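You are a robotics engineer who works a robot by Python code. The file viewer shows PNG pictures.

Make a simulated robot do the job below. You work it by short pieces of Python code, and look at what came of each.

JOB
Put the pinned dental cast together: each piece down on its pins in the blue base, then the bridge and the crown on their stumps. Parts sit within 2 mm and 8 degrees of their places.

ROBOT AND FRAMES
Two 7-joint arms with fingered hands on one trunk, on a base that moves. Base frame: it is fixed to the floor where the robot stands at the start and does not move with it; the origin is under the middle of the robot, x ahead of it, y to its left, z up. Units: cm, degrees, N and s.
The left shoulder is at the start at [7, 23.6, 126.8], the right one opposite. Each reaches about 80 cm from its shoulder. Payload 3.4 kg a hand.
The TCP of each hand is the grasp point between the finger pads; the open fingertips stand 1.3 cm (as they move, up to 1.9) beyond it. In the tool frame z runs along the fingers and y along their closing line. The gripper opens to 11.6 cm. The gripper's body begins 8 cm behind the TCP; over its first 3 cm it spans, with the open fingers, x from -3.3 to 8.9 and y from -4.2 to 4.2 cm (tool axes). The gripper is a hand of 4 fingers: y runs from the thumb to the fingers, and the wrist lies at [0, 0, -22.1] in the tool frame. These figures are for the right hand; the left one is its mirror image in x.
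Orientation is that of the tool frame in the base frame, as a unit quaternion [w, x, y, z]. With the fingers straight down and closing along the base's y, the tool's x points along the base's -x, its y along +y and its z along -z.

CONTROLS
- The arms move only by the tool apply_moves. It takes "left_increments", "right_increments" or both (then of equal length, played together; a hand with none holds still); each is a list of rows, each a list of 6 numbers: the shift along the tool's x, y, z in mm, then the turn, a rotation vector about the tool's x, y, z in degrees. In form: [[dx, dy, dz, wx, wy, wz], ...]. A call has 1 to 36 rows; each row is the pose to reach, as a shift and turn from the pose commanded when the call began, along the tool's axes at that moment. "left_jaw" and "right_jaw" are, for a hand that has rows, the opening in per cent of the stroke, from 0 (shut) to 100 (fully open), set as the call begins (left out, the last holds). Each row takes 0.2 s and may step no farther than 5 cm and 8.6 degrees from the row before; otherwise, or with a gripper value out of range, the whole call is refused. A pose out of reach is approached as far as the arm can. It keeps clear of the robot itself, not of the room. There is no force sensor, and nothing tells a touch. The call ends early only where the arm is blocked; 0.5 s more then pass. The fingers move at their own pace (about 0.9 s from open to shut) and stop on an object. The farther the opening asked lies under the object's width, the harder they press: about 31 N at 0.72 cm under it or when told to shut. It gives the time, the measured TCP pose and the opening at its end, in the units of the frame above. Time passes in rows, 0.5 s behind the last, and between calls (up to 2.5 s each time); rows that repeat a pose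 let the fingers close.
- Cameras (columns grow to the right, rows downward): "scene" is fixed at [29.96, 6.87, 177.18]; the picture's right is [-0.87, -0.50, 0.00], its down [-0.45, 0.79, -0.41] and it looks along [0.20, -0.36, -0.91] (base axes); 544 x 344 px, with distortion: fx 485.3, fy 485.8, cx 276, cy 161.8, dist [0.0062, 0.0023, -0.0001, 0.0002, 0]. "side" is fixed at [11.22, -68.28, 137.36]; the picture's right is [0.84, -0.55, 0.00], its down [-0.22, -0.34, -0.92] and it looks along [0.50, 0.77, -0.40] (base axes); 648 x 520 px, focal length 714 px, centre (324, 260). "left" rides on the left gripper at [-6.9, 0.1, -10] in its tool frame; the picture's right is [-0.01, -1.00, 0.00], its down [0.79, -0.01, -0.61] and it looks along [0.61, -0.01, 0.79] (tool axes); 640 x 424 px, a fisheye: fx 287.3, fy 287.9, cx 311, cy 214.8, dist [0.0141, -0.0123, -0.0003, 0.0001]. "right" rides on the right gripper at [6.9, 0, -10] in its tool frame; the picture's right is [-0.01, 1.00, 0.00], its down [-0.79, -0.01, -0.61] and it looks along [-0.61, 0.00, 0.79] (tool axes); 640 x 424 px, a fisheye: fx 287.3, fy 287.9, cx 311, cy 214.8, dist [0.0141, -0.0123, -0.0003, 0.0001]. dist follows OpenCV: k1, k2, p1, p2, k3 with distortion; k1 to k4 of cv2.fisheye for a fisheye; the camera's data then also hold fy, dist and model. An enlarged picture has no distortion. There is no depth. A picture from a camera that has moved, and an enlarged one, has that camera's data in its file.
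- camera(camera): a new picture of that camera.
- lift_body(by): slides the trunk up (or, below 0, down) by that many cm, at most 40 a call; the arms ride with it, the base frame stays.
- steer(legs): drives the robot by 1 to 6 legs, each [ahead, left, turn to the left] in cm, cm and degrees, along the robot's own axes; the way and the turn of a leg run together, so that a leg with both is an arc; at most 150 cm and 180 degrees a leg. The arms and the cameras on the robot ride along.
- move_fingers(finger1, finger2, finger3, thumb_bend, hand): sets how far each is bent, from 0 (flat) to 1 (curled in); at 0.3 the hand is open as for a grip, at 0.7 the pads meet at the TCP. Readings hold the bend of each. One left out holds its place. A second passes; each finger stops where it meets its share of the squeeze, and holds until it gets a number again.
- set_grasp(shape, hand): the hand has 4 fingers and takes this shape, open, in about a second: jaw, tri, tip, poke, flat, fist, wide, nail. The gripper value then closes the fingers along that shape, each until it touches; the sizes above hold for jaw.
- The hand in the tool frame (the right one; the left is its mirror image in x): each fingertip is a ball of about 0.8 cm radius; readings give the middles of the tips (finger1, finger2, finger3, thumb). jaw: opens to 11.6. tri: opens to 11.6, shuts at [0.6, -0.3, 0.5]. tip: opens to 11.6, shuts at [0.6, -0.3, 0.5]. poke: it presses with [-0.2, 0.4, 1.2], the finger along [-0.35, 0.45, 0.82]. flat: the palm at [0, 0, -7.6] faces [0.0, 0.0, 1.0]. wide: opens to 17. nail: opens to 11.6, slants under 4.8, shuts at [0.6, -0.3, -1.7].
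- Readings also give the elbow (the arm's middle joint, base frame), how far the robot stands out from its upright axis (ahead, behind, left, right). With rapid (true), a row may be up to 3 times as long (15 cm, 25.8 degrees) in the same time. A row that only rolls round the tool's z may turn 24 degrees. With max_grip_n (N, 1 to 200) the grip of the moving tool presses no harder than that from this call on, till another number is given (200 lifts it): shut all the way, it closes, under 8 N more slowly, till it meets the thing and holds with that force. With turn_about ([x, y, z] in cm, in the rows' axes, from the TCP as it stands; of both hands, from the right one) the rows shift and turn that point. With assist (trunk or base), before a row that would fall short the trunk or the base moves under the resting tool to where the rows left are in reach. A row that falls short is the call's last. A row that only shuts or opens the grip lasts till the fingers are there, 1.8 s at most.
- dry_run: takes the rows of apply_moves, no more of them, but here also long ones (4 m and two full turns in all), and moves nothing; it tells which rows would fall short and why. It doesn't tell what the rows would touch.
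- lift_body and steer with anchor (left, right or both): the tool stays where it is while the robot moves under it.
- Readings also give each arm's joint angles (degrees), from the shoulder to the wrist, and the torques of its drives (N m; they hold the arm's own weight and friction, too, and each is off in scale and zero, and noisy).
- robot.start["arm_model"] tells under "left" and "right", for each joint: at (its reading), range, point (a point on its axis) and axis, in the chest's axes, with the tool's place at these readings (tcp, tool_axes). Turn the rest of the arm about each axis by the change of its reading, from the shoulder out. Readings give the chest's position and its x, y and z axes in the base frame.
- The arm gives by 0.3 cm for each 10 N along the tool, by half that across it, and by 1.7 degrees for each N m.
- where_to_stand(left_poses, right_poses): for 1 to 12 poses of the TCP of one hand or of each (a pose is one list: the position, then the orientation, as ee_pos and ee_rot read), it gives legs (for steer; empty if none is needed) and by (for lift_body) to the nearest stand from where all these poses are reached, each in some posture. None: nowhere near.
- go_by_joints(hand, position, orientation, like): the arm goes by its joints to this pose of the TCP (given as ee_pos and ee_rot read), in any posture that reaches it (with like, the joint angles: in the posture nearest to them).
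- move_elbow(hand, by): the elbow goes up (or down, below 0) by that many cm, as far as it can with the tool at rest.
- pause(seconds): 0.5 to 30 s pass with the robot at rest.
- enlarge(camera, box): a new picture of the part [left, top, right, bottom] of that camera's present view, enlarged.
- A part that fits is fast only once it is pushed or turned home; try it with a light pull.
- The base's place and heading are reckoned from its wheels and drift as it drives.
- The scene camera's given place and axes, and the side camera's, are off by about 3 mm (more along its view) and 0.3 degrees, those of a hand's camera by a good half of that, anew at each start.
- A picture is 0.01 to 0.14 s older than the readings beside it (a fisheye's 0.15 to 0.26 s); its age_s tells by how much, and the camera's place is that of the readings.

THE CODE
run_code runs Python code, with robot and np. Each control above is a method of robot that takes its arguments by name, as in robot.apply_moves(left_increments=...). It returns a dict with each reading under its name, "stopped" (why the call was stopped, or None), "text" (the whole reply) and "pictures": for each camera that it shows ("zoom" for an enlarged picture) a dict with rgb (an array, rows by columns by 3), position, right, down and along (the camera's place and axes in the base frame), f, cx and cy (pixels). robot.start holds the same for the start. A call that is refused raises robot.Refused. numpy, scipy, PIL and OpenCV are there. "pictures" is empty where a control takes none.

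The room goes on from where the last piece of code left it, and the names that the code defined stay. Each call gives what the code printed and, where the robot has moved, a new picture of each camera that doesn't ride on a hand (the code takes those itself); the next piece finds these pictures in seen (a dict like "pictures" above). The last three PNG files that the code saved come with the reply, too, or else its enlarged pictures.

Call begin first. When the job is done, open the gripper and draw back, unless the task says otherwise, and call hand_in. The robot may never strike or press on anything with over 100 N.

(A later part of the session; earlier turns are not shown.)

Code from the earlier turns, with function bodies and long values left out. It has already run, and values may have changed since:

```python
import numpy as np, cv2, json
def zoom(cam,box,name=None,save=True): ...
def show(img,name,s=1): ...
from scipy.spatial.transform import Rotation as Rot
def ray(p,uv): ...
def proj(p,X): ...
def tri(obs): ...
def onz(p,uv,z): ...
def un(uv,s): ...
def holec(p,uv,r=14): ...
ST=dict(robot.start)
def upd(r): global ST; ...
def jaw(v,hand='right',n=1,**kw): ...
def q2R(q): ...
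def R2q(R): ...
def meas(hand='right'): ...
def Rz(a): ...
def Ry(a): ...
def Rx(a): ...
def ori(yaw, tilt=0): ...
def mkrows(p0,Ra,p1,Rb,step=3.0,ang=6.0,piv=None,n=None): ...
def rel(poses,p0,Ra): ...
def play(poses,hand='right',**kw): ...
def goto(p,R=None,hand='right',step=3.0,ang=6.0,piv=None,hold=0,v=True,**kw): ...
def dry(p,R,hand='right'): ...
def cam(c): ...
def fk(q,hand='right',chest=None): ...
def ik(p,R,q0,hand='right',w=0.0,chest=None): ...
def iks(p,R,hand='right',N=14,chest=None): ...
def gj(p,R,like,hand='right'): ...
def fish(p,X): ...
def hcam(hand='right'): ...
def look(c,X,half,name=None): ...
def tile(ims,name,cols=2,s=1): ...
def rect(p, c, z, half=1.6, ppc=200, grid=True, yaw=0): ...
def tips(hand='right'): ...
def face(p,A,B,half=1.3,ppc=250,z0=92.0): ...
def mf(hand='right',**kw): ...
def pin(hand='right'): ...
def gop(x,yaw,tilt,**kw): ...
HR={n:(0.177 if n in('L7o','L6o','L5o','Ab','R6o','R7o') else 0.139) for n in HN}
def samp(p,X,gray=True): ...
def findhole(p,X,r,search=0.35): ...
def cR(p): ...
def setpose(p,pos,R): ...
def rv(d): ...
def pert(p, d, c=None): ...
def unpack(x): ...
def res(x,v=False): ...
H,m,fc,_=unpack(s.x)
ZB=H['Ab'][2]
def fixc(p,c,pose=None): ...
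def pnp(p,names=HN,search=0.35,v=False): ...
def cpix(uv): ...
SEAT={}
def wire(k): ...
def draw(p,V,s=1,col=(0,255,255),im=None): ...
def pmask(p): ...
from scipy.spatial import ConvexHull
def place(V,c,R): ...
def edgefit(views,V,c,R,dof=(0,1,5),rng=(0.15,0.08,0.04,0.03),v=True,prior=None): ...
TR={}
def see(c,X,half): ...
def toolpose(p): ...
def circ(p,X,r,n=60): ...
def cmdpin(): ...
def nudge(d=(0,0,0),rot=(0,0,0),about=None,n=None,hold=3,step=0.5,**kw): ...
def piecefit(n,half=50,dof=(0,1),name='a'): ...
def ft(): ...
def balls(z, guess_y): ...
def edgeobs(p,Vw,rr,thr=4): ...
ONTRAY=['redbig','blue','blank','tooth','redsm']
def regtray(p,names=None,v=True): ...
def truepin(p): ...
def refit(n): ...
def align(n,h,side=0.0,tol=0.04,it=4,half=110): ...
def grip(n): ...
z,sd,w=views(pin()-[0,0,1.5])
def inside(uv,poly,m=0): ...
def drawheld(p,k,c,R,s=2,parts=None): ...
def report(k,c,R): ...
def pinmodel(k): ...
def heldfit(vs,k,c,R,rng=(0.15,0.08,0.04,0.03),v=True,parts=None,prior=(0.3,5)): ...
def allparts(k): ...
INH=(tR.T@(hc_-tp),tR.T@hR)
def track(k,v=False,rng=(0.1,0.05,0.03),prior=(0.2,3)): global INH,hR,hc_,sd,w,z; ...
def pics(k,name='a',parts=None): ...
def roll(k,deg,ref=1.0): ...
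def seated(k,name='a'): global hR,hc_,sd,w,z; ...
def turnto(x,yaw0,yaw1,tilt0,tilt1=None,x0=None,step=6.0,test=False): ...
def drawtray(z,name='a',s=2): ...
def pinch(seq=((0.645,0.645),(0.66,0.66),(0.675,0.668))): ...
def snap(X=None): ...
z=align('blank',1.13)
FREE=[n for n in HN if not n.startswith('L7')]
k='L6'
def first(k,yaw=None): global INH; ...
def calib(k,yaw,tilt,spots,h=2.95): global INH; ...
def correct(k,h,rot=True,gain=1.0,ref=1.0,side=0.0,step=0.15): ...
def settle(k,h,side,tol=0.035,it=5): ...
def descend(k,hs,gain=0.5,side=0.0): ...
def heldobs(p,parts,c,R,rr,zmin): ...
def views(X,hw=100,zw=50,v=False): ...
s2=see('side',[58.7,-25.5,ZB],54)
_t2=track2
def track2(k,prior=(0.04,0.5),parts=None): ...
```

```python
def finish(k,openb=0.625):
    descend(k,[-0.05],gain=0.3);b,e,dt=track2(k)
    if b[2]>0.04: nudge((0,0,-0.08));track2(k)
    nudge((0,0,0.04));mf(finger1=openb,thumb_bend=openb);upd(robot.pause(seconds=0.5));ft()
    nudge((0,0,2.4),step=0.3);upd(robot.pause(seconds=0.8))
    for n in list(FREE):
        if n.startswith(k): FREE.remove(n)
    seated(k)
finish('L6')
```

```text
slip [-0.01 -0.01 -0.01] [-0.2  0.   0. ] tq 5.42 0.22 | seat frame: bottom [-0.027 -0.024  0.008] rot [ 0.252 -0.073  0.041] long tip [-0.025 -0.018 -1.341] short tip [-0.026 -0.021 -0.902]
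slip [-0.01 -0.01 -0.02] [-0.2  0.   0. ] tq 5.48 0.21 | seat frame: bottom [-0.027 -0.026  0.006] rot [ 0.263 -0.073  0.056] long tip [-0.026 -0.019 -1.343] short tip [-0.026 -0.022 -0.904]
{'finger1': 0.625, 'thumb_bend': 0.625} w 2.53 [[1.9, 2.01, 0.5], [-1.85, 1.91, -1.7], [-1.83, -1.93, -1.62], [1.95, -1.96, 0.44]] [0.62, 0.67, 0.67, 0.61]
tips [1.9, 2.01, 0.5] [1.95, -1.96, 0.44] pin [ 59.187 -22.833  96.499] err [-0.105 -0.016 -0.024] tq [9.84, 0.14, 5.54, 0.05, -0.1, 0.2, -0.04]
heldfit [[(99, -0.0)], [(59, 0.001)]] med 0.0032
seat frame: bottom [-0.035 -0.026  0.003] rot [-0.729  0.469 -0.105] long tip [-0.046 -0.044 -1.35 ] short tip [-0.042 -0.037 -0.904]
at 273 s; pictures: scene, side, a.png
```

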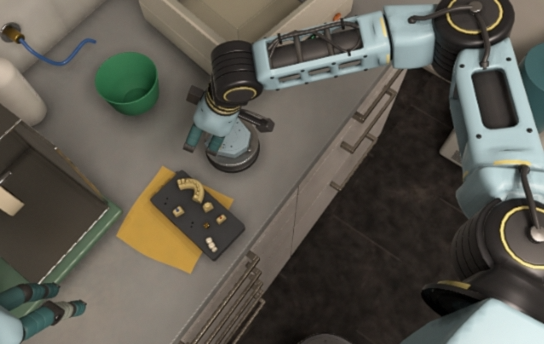

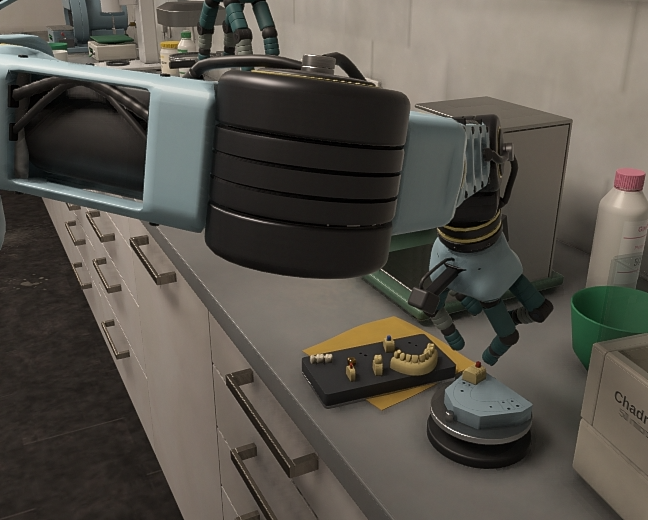

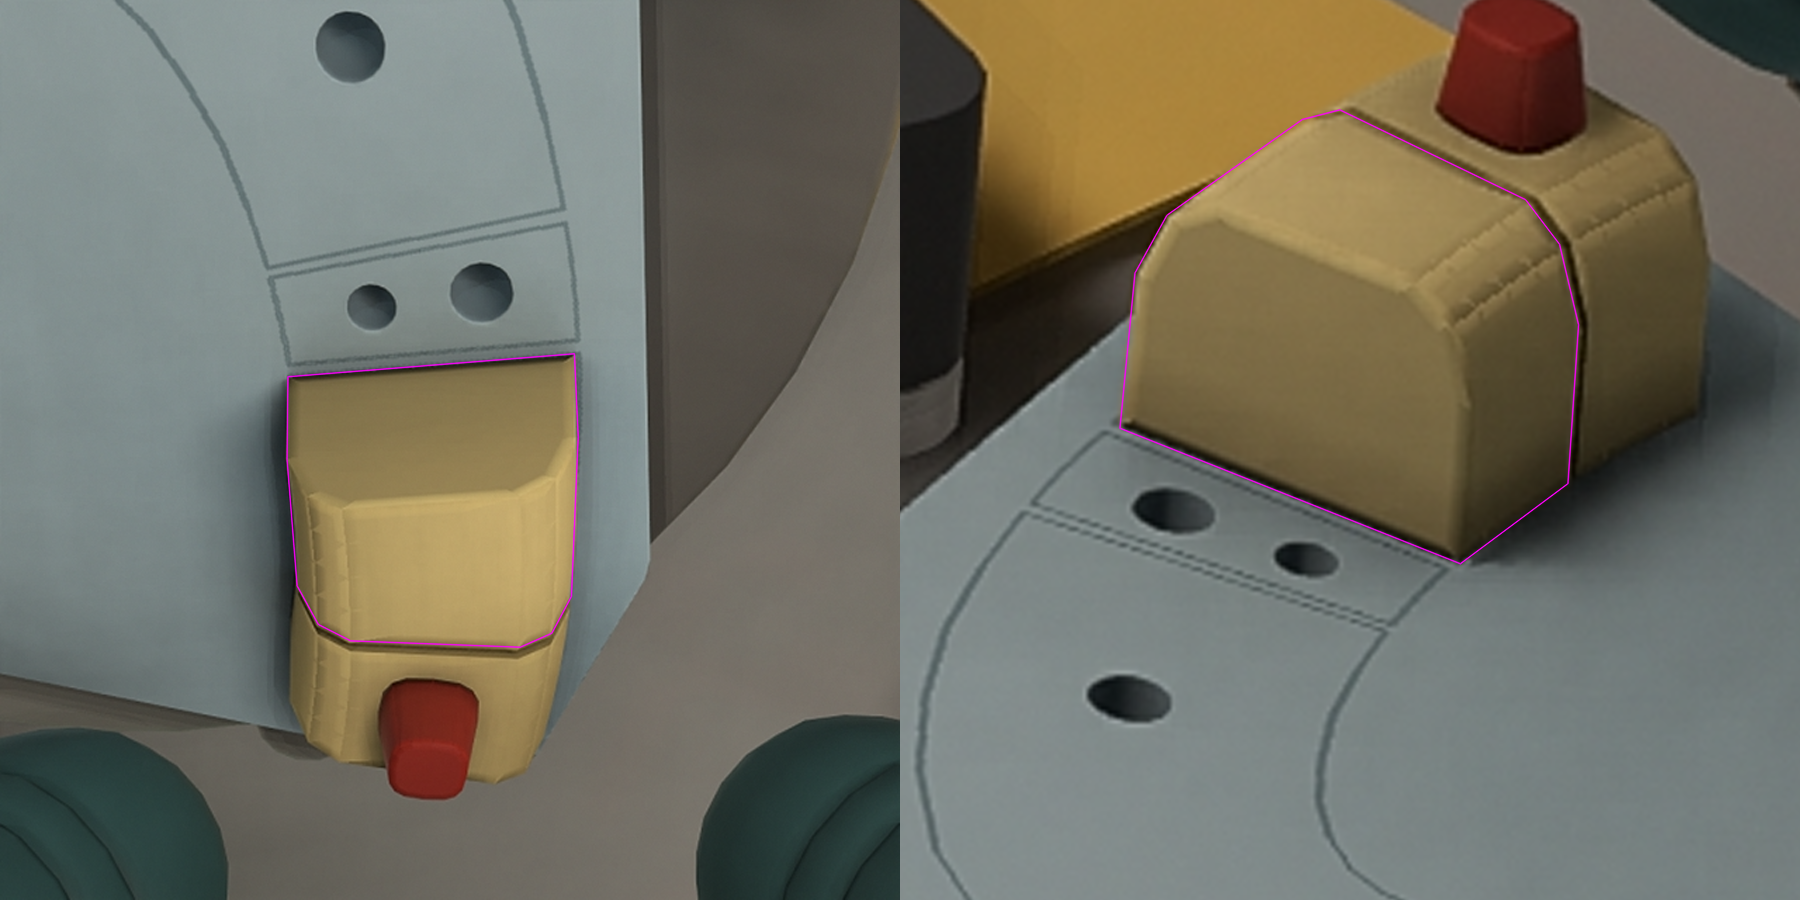

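```python
nudge((0,0,2),step=1,hold=0)
c,a=TR['redsm'];S=Rz(a)
gop([54,-15,100.5],0,12,v=False);mf(finger1=0.632,thumb_bend=0.632)
gop(c+S@[0,0.7,5],a-90,6,v=False);gop(c+S@[0,0.7,2.4],a-90,6,hold=3,step=1)
def align(n,h,side=0.0,tol=0.04,it=4,half=110,out=0.0):
    c,a=TR[n]
    for k in range(it):
        upd(robot.pause(seconds=0.6))
        z=regtray(see('right',c+[0,0,.8],half),v=False);d=Rz(a).T@(truepin(z)-c)
        print('pinch in piece frame',d,'read h',round(pin()[2]-c[2],2),'tq6',ST['right_joint torques'][5]);e=np.array([out,side,h])-d
        if np.abs(e).max()<tol or k==it-1: break
        nudge(Rz(a)@e*(1 if k==0 else 0.7))
    return z
z=align('redsm',2.4,0.7,it=2);drawtray(z)
nudge((0,0,-1.1),step=0.3);z=align('redsm',1.2,0.7,it=2);drawtray(z,'b');show(see('side',c+[0,0,1],54),'c',2)
```

```text
{'finger1': 0.632, 'thumb_bend': 0.632} w 2.1 [[1.91, 1.88, 0.46], [-1.85, 1.91, -1.7], [-1.83, -1.93, -1.62], [1.95, -1.82, 0.4]] [0.63, 0.67, 0.67, 0.62]
right at [ 52.84 -11.76  95.14] err [-0.015  0.066  0.12 ] [-0.113 -0.251  0.223] q [83.2, 51.6, -102.7, 111.5, 72.7, -73.9, -8.0]
pinch in piece frame [0.083 0.83  2.443] read h 2.51 tq6 -0.02
pinch in piece frame [0.01  0.662 2.423] read h 2.33 tq6 -0.04
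pinch in piece frame [0.057 0.694 1.368] read h 1.31 tq6 -0.02
pinch in piece frame [-0.026  0.671  1.149] read h 1.02 tq6 -0.05
at 285 s; pictures: scene, side, a.png, b.png, c.png
```

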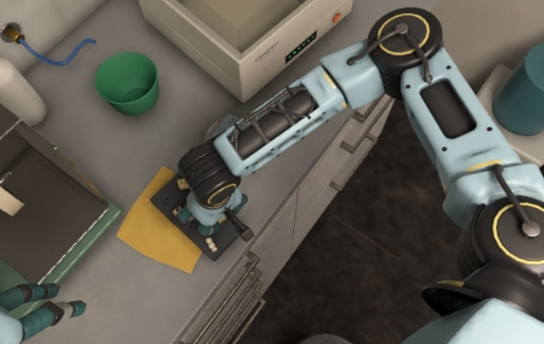

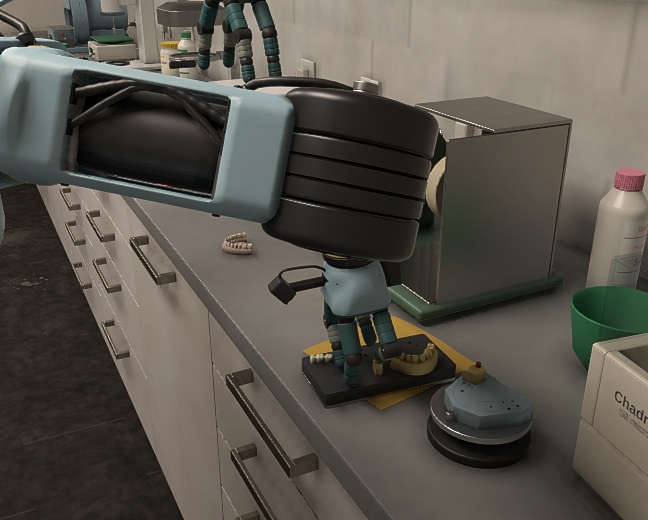

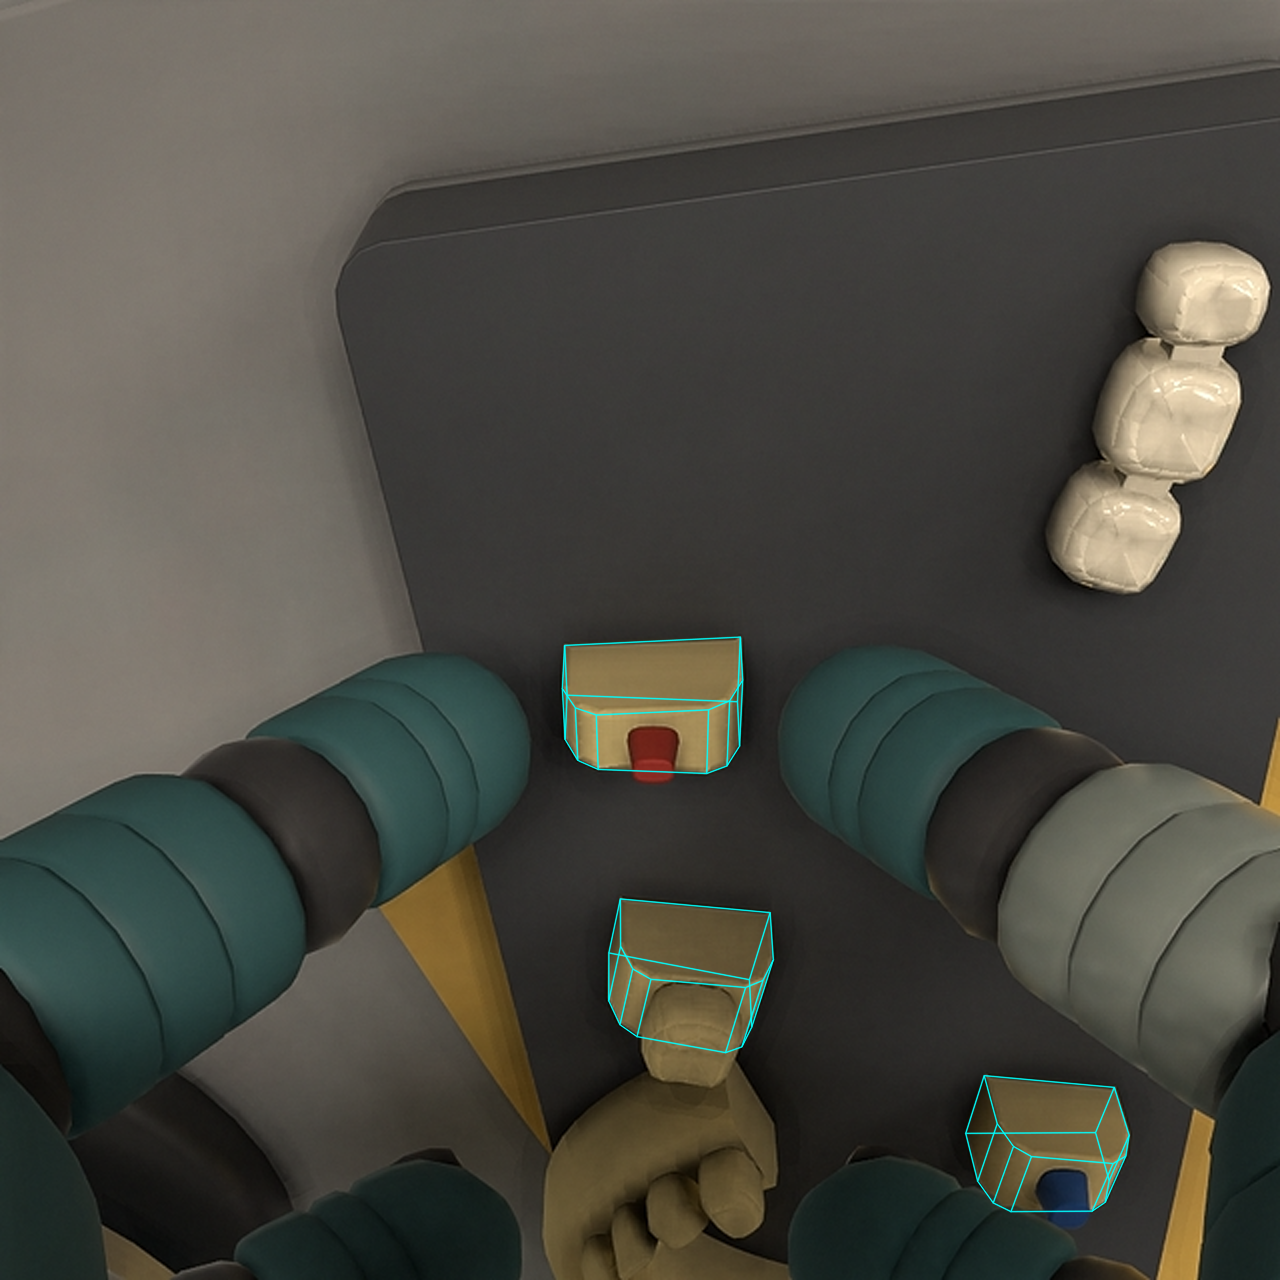

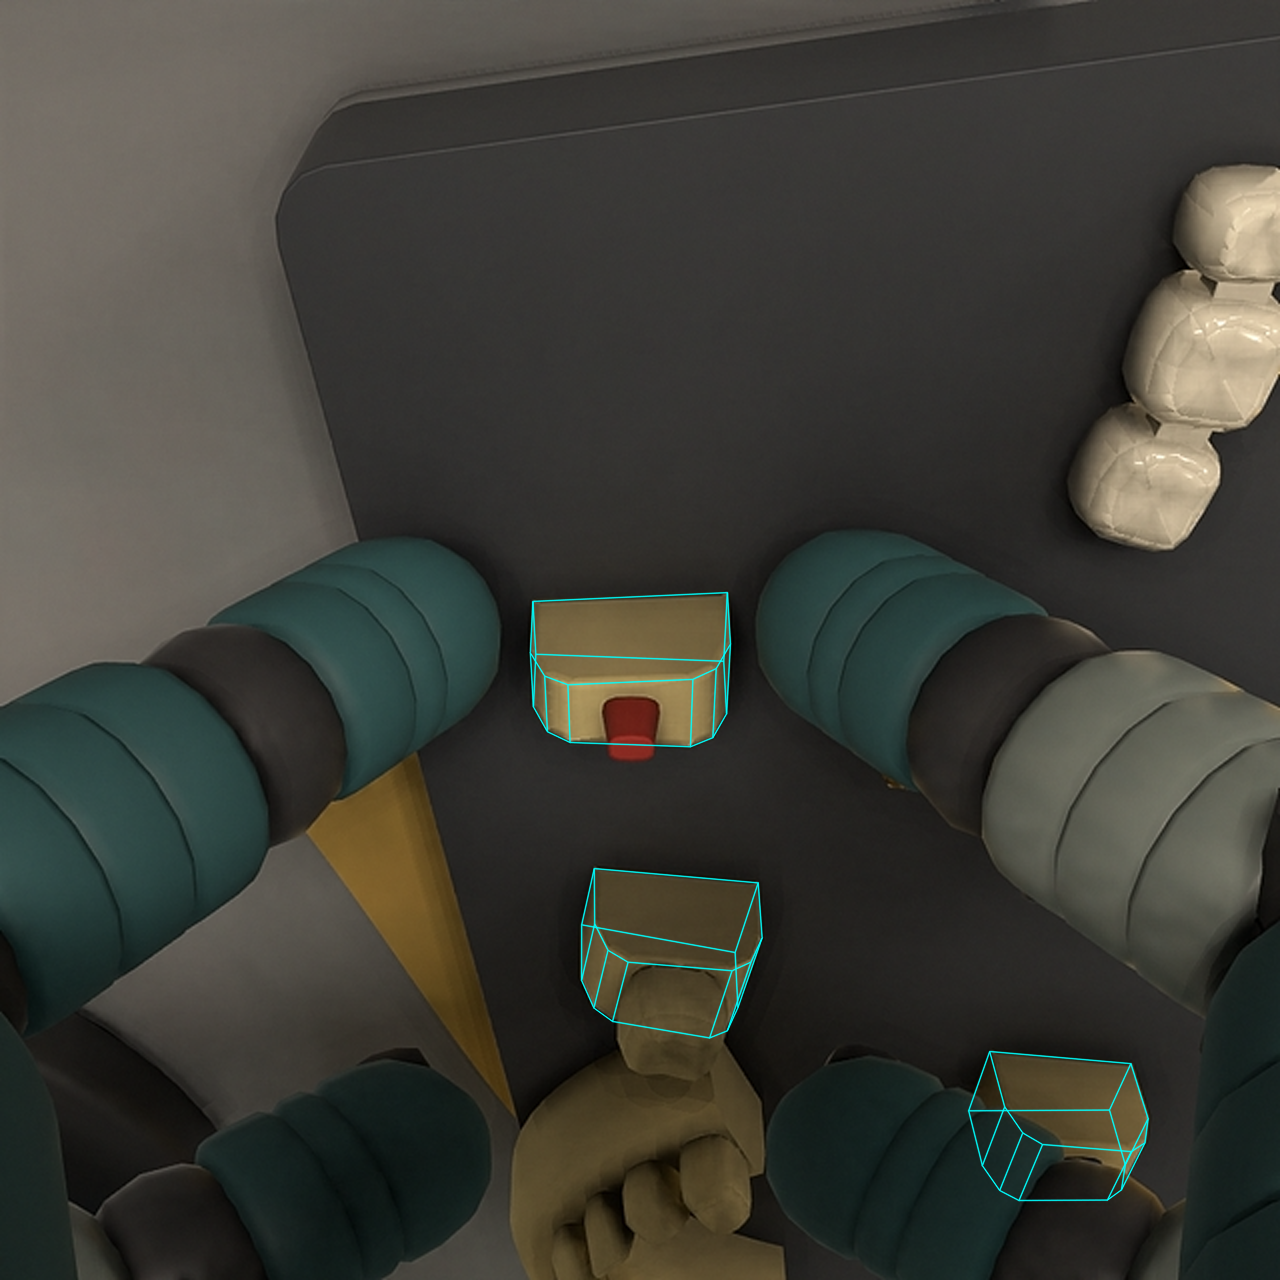

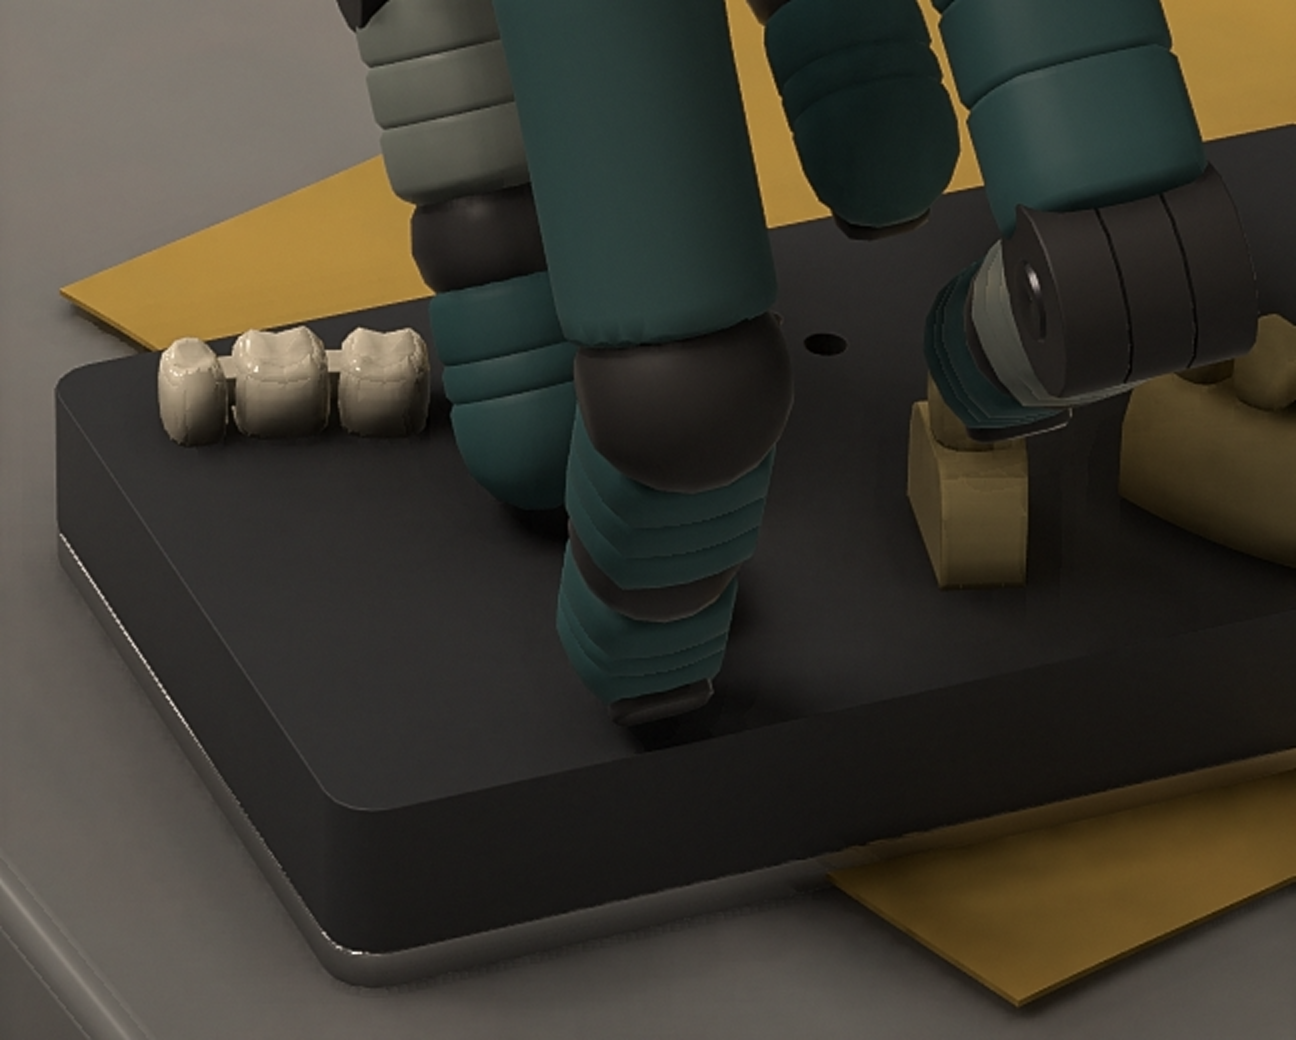

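```python
mf(finger1=0.642,thumb_bend=0.638)
nudge(S@[0,-0.55,0],step=0.15);z=align('redsm',1.11,0.0,tol=0.035)
ims=snap();pinch();ims+=snap();nudge((0,0,0.4),step=0.1);ft();ims+=snap()
tile(ims[0::2]+ims[1::2],'a',3)
```

```text
{'finger1': 0.642, 'thumb_bend': 0.638} w 1.97 [[1.89, 1.69, 0.52], [-1.85, 1.91, -1.7], [-1.83, -1.93, -1.62], [1.95, -1.82, 0.4]] [0.64, 0.67, 0.67, 0.62]
pinch in piece frame [0.023 0.053 1.152] read h 1.07 tq6 -0.02
pinch in piece frame [-0.056  0.01   1.102] read h 1.06 tq6 -0.02
pinch in piece frame [-0.007 -0.017  1.08 ] read h 1.07 tq6 -0.02
tips [1.86, 1.33, 0.53] [1.93, -1.46, 0.51] pin [ 51.912 -11.504  93.21 ] err [0.109 0.081 0.131] tq [10.01, 0.06, 4.54, 0.24, -0.06, -0.13, -0.07]
tips [1.9, 1.34, 0.65] [1.95, -1.49, 0.59] pin [ 51.832 -11.464  93.55 ] err [0.029 0.121 0.071] tq [10.72, -0.16, 4.88, 0.19, -0.06, -0.16, -0.06]
at 297 s; pictures: scene, side, a.png
```

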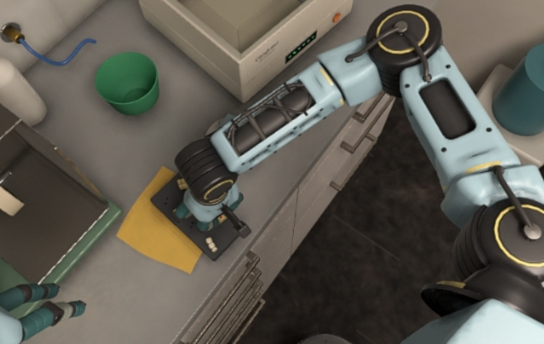

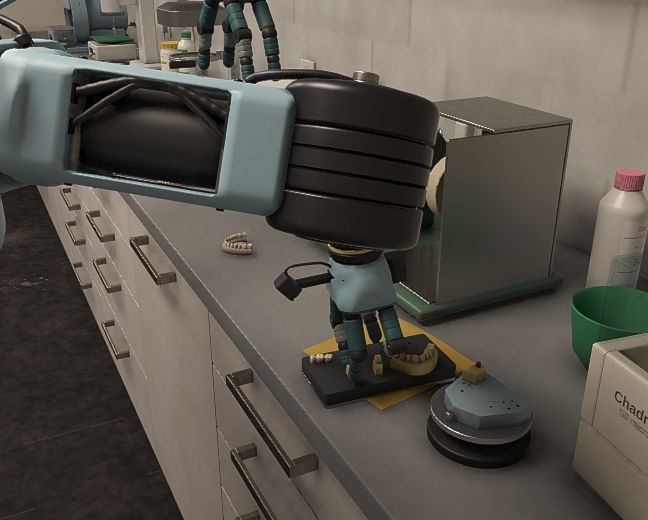

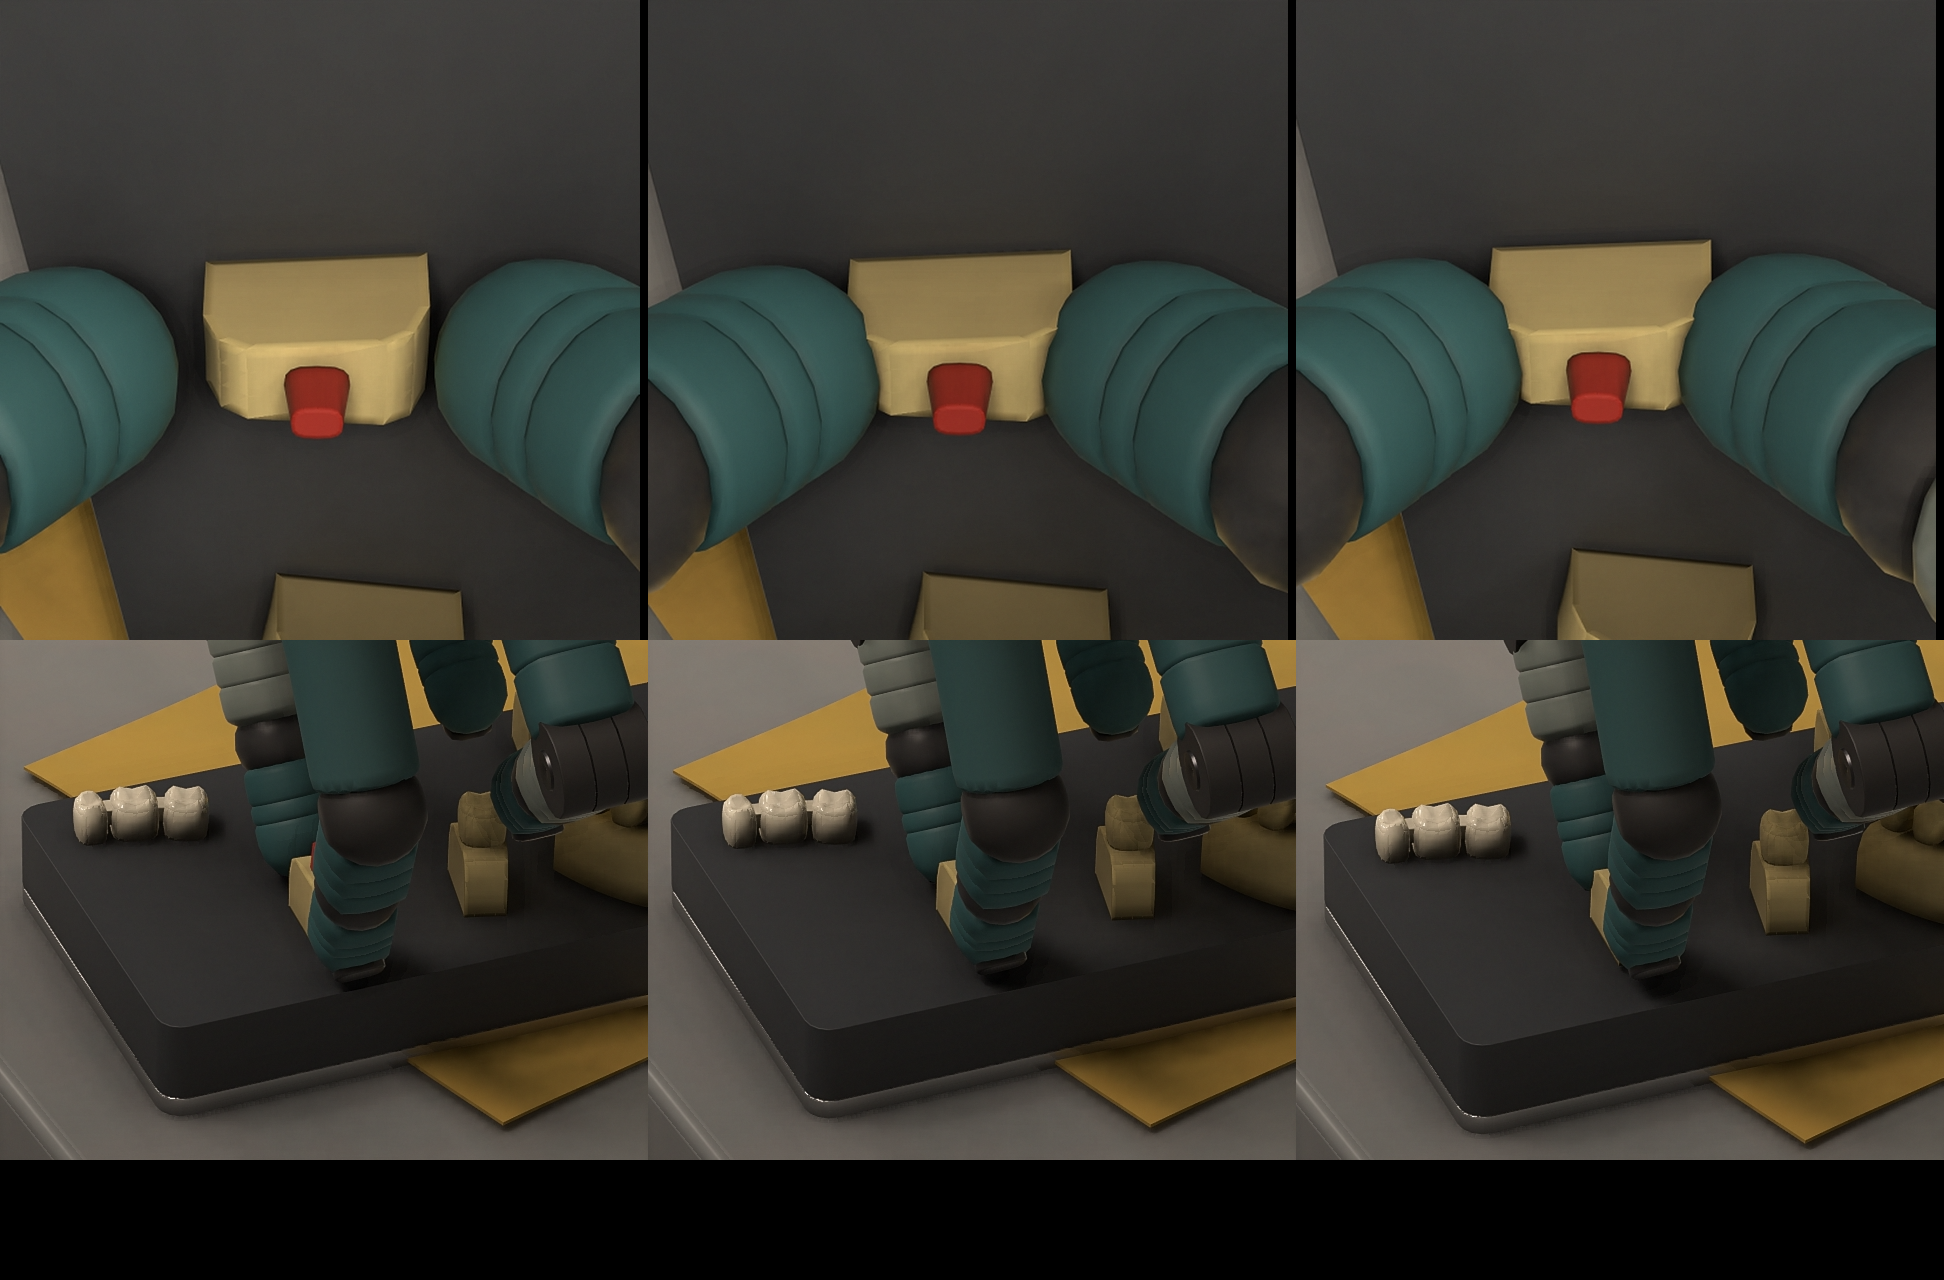

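```python
nudge((0,0,0.7),step=0.12);ims=snap();nudge((0,0,1.3),step=0.2);ft();ims+=snap()
tile(ims[0::2]+ims[1::2],'a',2)
```

```text
tips [1.9, 1.34, 0.65] [1.95, -1.49, 0.59] pin [ 51.912 -11.535  95.389] err [ 0.109  0.05  -0.09 ] tq [10.65, 0.47, 5.28, 0.61, -0.03, -0.11, -0.04]
at 301 s; pictures: scene, side, a.png
```

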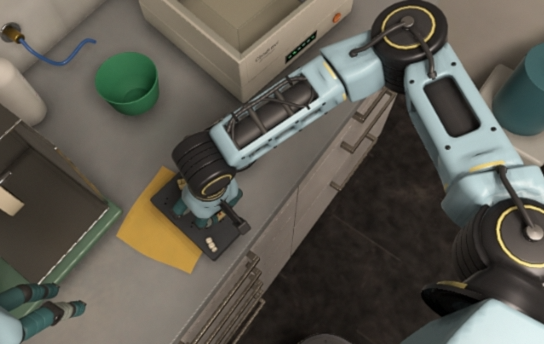

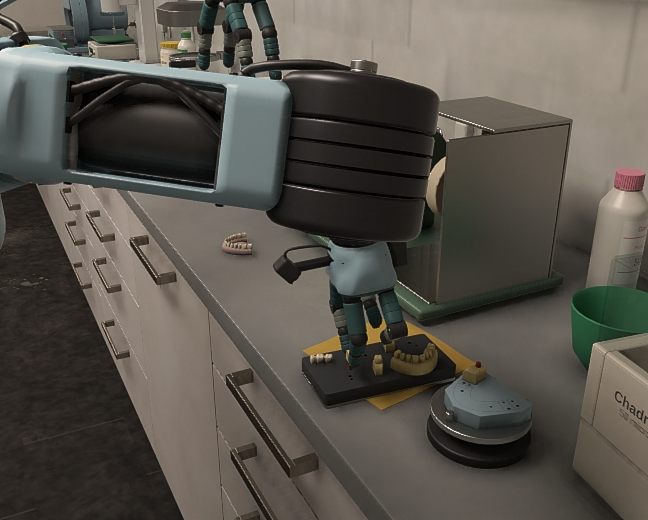

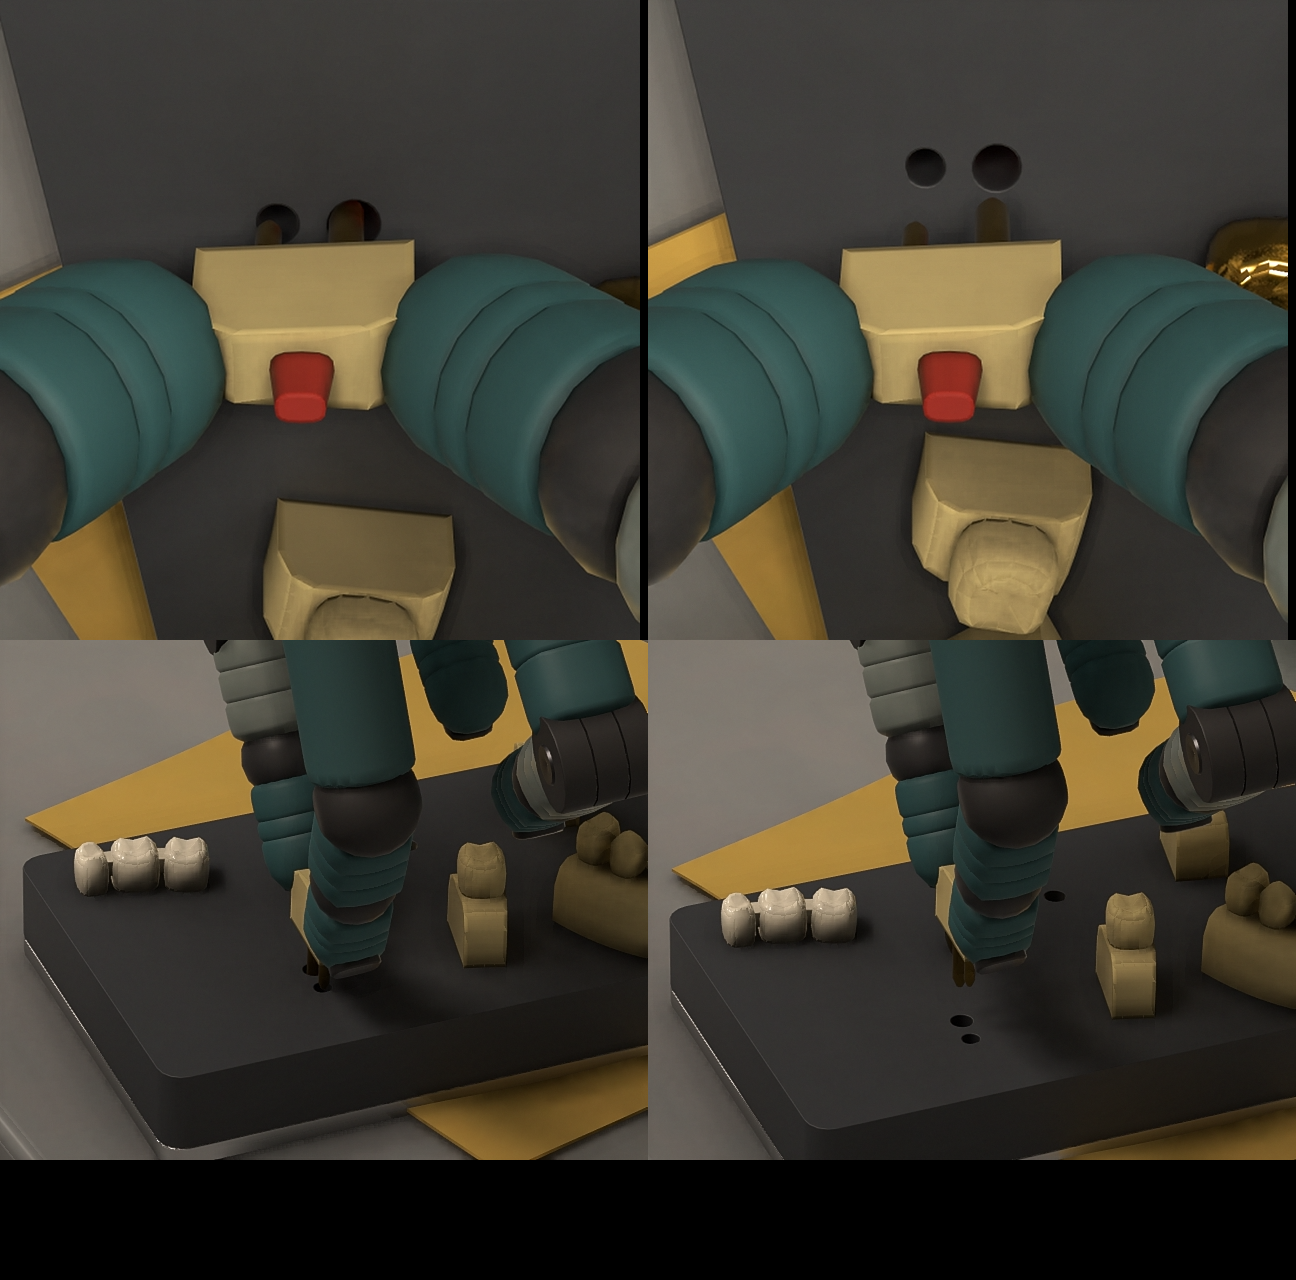

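```python
ONTRAY.remove('redsm');k='L5';cs,as_=SEAT[k]
nudge((0,0,4.6),step=0.8,hold=0)
turnto([55,-19,100.2],TR['redsm'][1]-90,as_-90,6,step=4);gop([56.5,-24.5,100.2],as_-90,6,step=1,v=False)
def calib(k,yaw,tilt,spots,h=3.0,init=True):
    global INH
    L=[]
    for i,x in enumerate(spots):
        gop([x[0],x[1],ZB+h],yaw,tilt,step=0.5,hold=3,v=False);upd(robot.pause(seconds=1.0))
        if i==0 and init:
            tp,tR=meas();INH=(tR.T@(pin()-[0,0,1.25]-tp),tR.T@Rz(SEAT[k][1]));track(k,False,rng=(0.2,0.12,0.06),prior=(0.3,4))
        track(k,True,rng=(0.12,0.06,0.03),prior=(0.3,4));L.append(INH)
    INH=(np.mean([l[0] for l in L],0),Rot.from_matrix([l[1] for l in L]).mean().as_matrix())
calib(k,as_-90,6,[(56.5,-24.8),(56.6,-25.8),(57.2,-25.6)]);pics(k)
```

```text
at [ 55.023 -18.942 100.063] [90.5, 60.5, -99.9, 104.8, 85.3, -75.4, -64.9] [31.15, -38.06, 127.98]
holes ['As', 'R6o']
slip [-0.092  0.034 -0.051] [-0.096 -0.925 -0.697] tq 5.48 0.03 | seat frame: bottom [-0.851  2.407  1.716] rot [-0.097 -0.924 -0.701] long tip [-0.829  2.401  0.371] short tip [-0.836  2.41   0.801]
holes ['As', 'R6o']
heldfit [[(61, -0.001), (18, 0.005), (13, -0.005)], [(48, -0.003), (52, -0.0), (34, 0.001)]] med 0.0042
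slip [ 0.002 -0.007 -0.008] [0.187 0.05  0.001] tq 5.48 0.03 | seat frame: bottom [-0.849  2.401  1.709] rot [ 0.089 -0.872 -0.702] long tip [-0.828  2.399  0.364] short tip [-0.835  2.406  0.795]
pnp: only 1 holes
holes ['As']
heldfit [[(64, -0.006), (18, 0.0), (14, -0.006)], [(47, 0.001), (52, 0.004), (34, 0.001)]] med 0.0044
slip [-0.013 -0.074 -0.13 ] [ 0.422 -0.065 -0.25 ] tq 5.46 0.03 | seat frame: bottom [-1.854  2.633  1.689] rot [ 0.511 -0.936 -0.951] long tip [-1.832  2.639  0.344] short tip [-1.839  2.646  0.774]
holes ['As', 'R6o']
heldfit [[(64, -0.001), (18, 0.009), (13, -0.007)], [(40, 0.0), (51, 0.0), (34, 0.001)]] med 0.0038
slip [0.012 0.074 0.129] [-0.462 -0.031  0.336] tq 5.5 0.03 | seat frame: bottom [-1.847  2.062  1.744] rot [ 0.051 -0.967 -0.617] long tip [-1.825  2.06   0.4  ] short tip [-1.832  2.066  0.829]
at 314 s; pictures: scene, side, a.png
```

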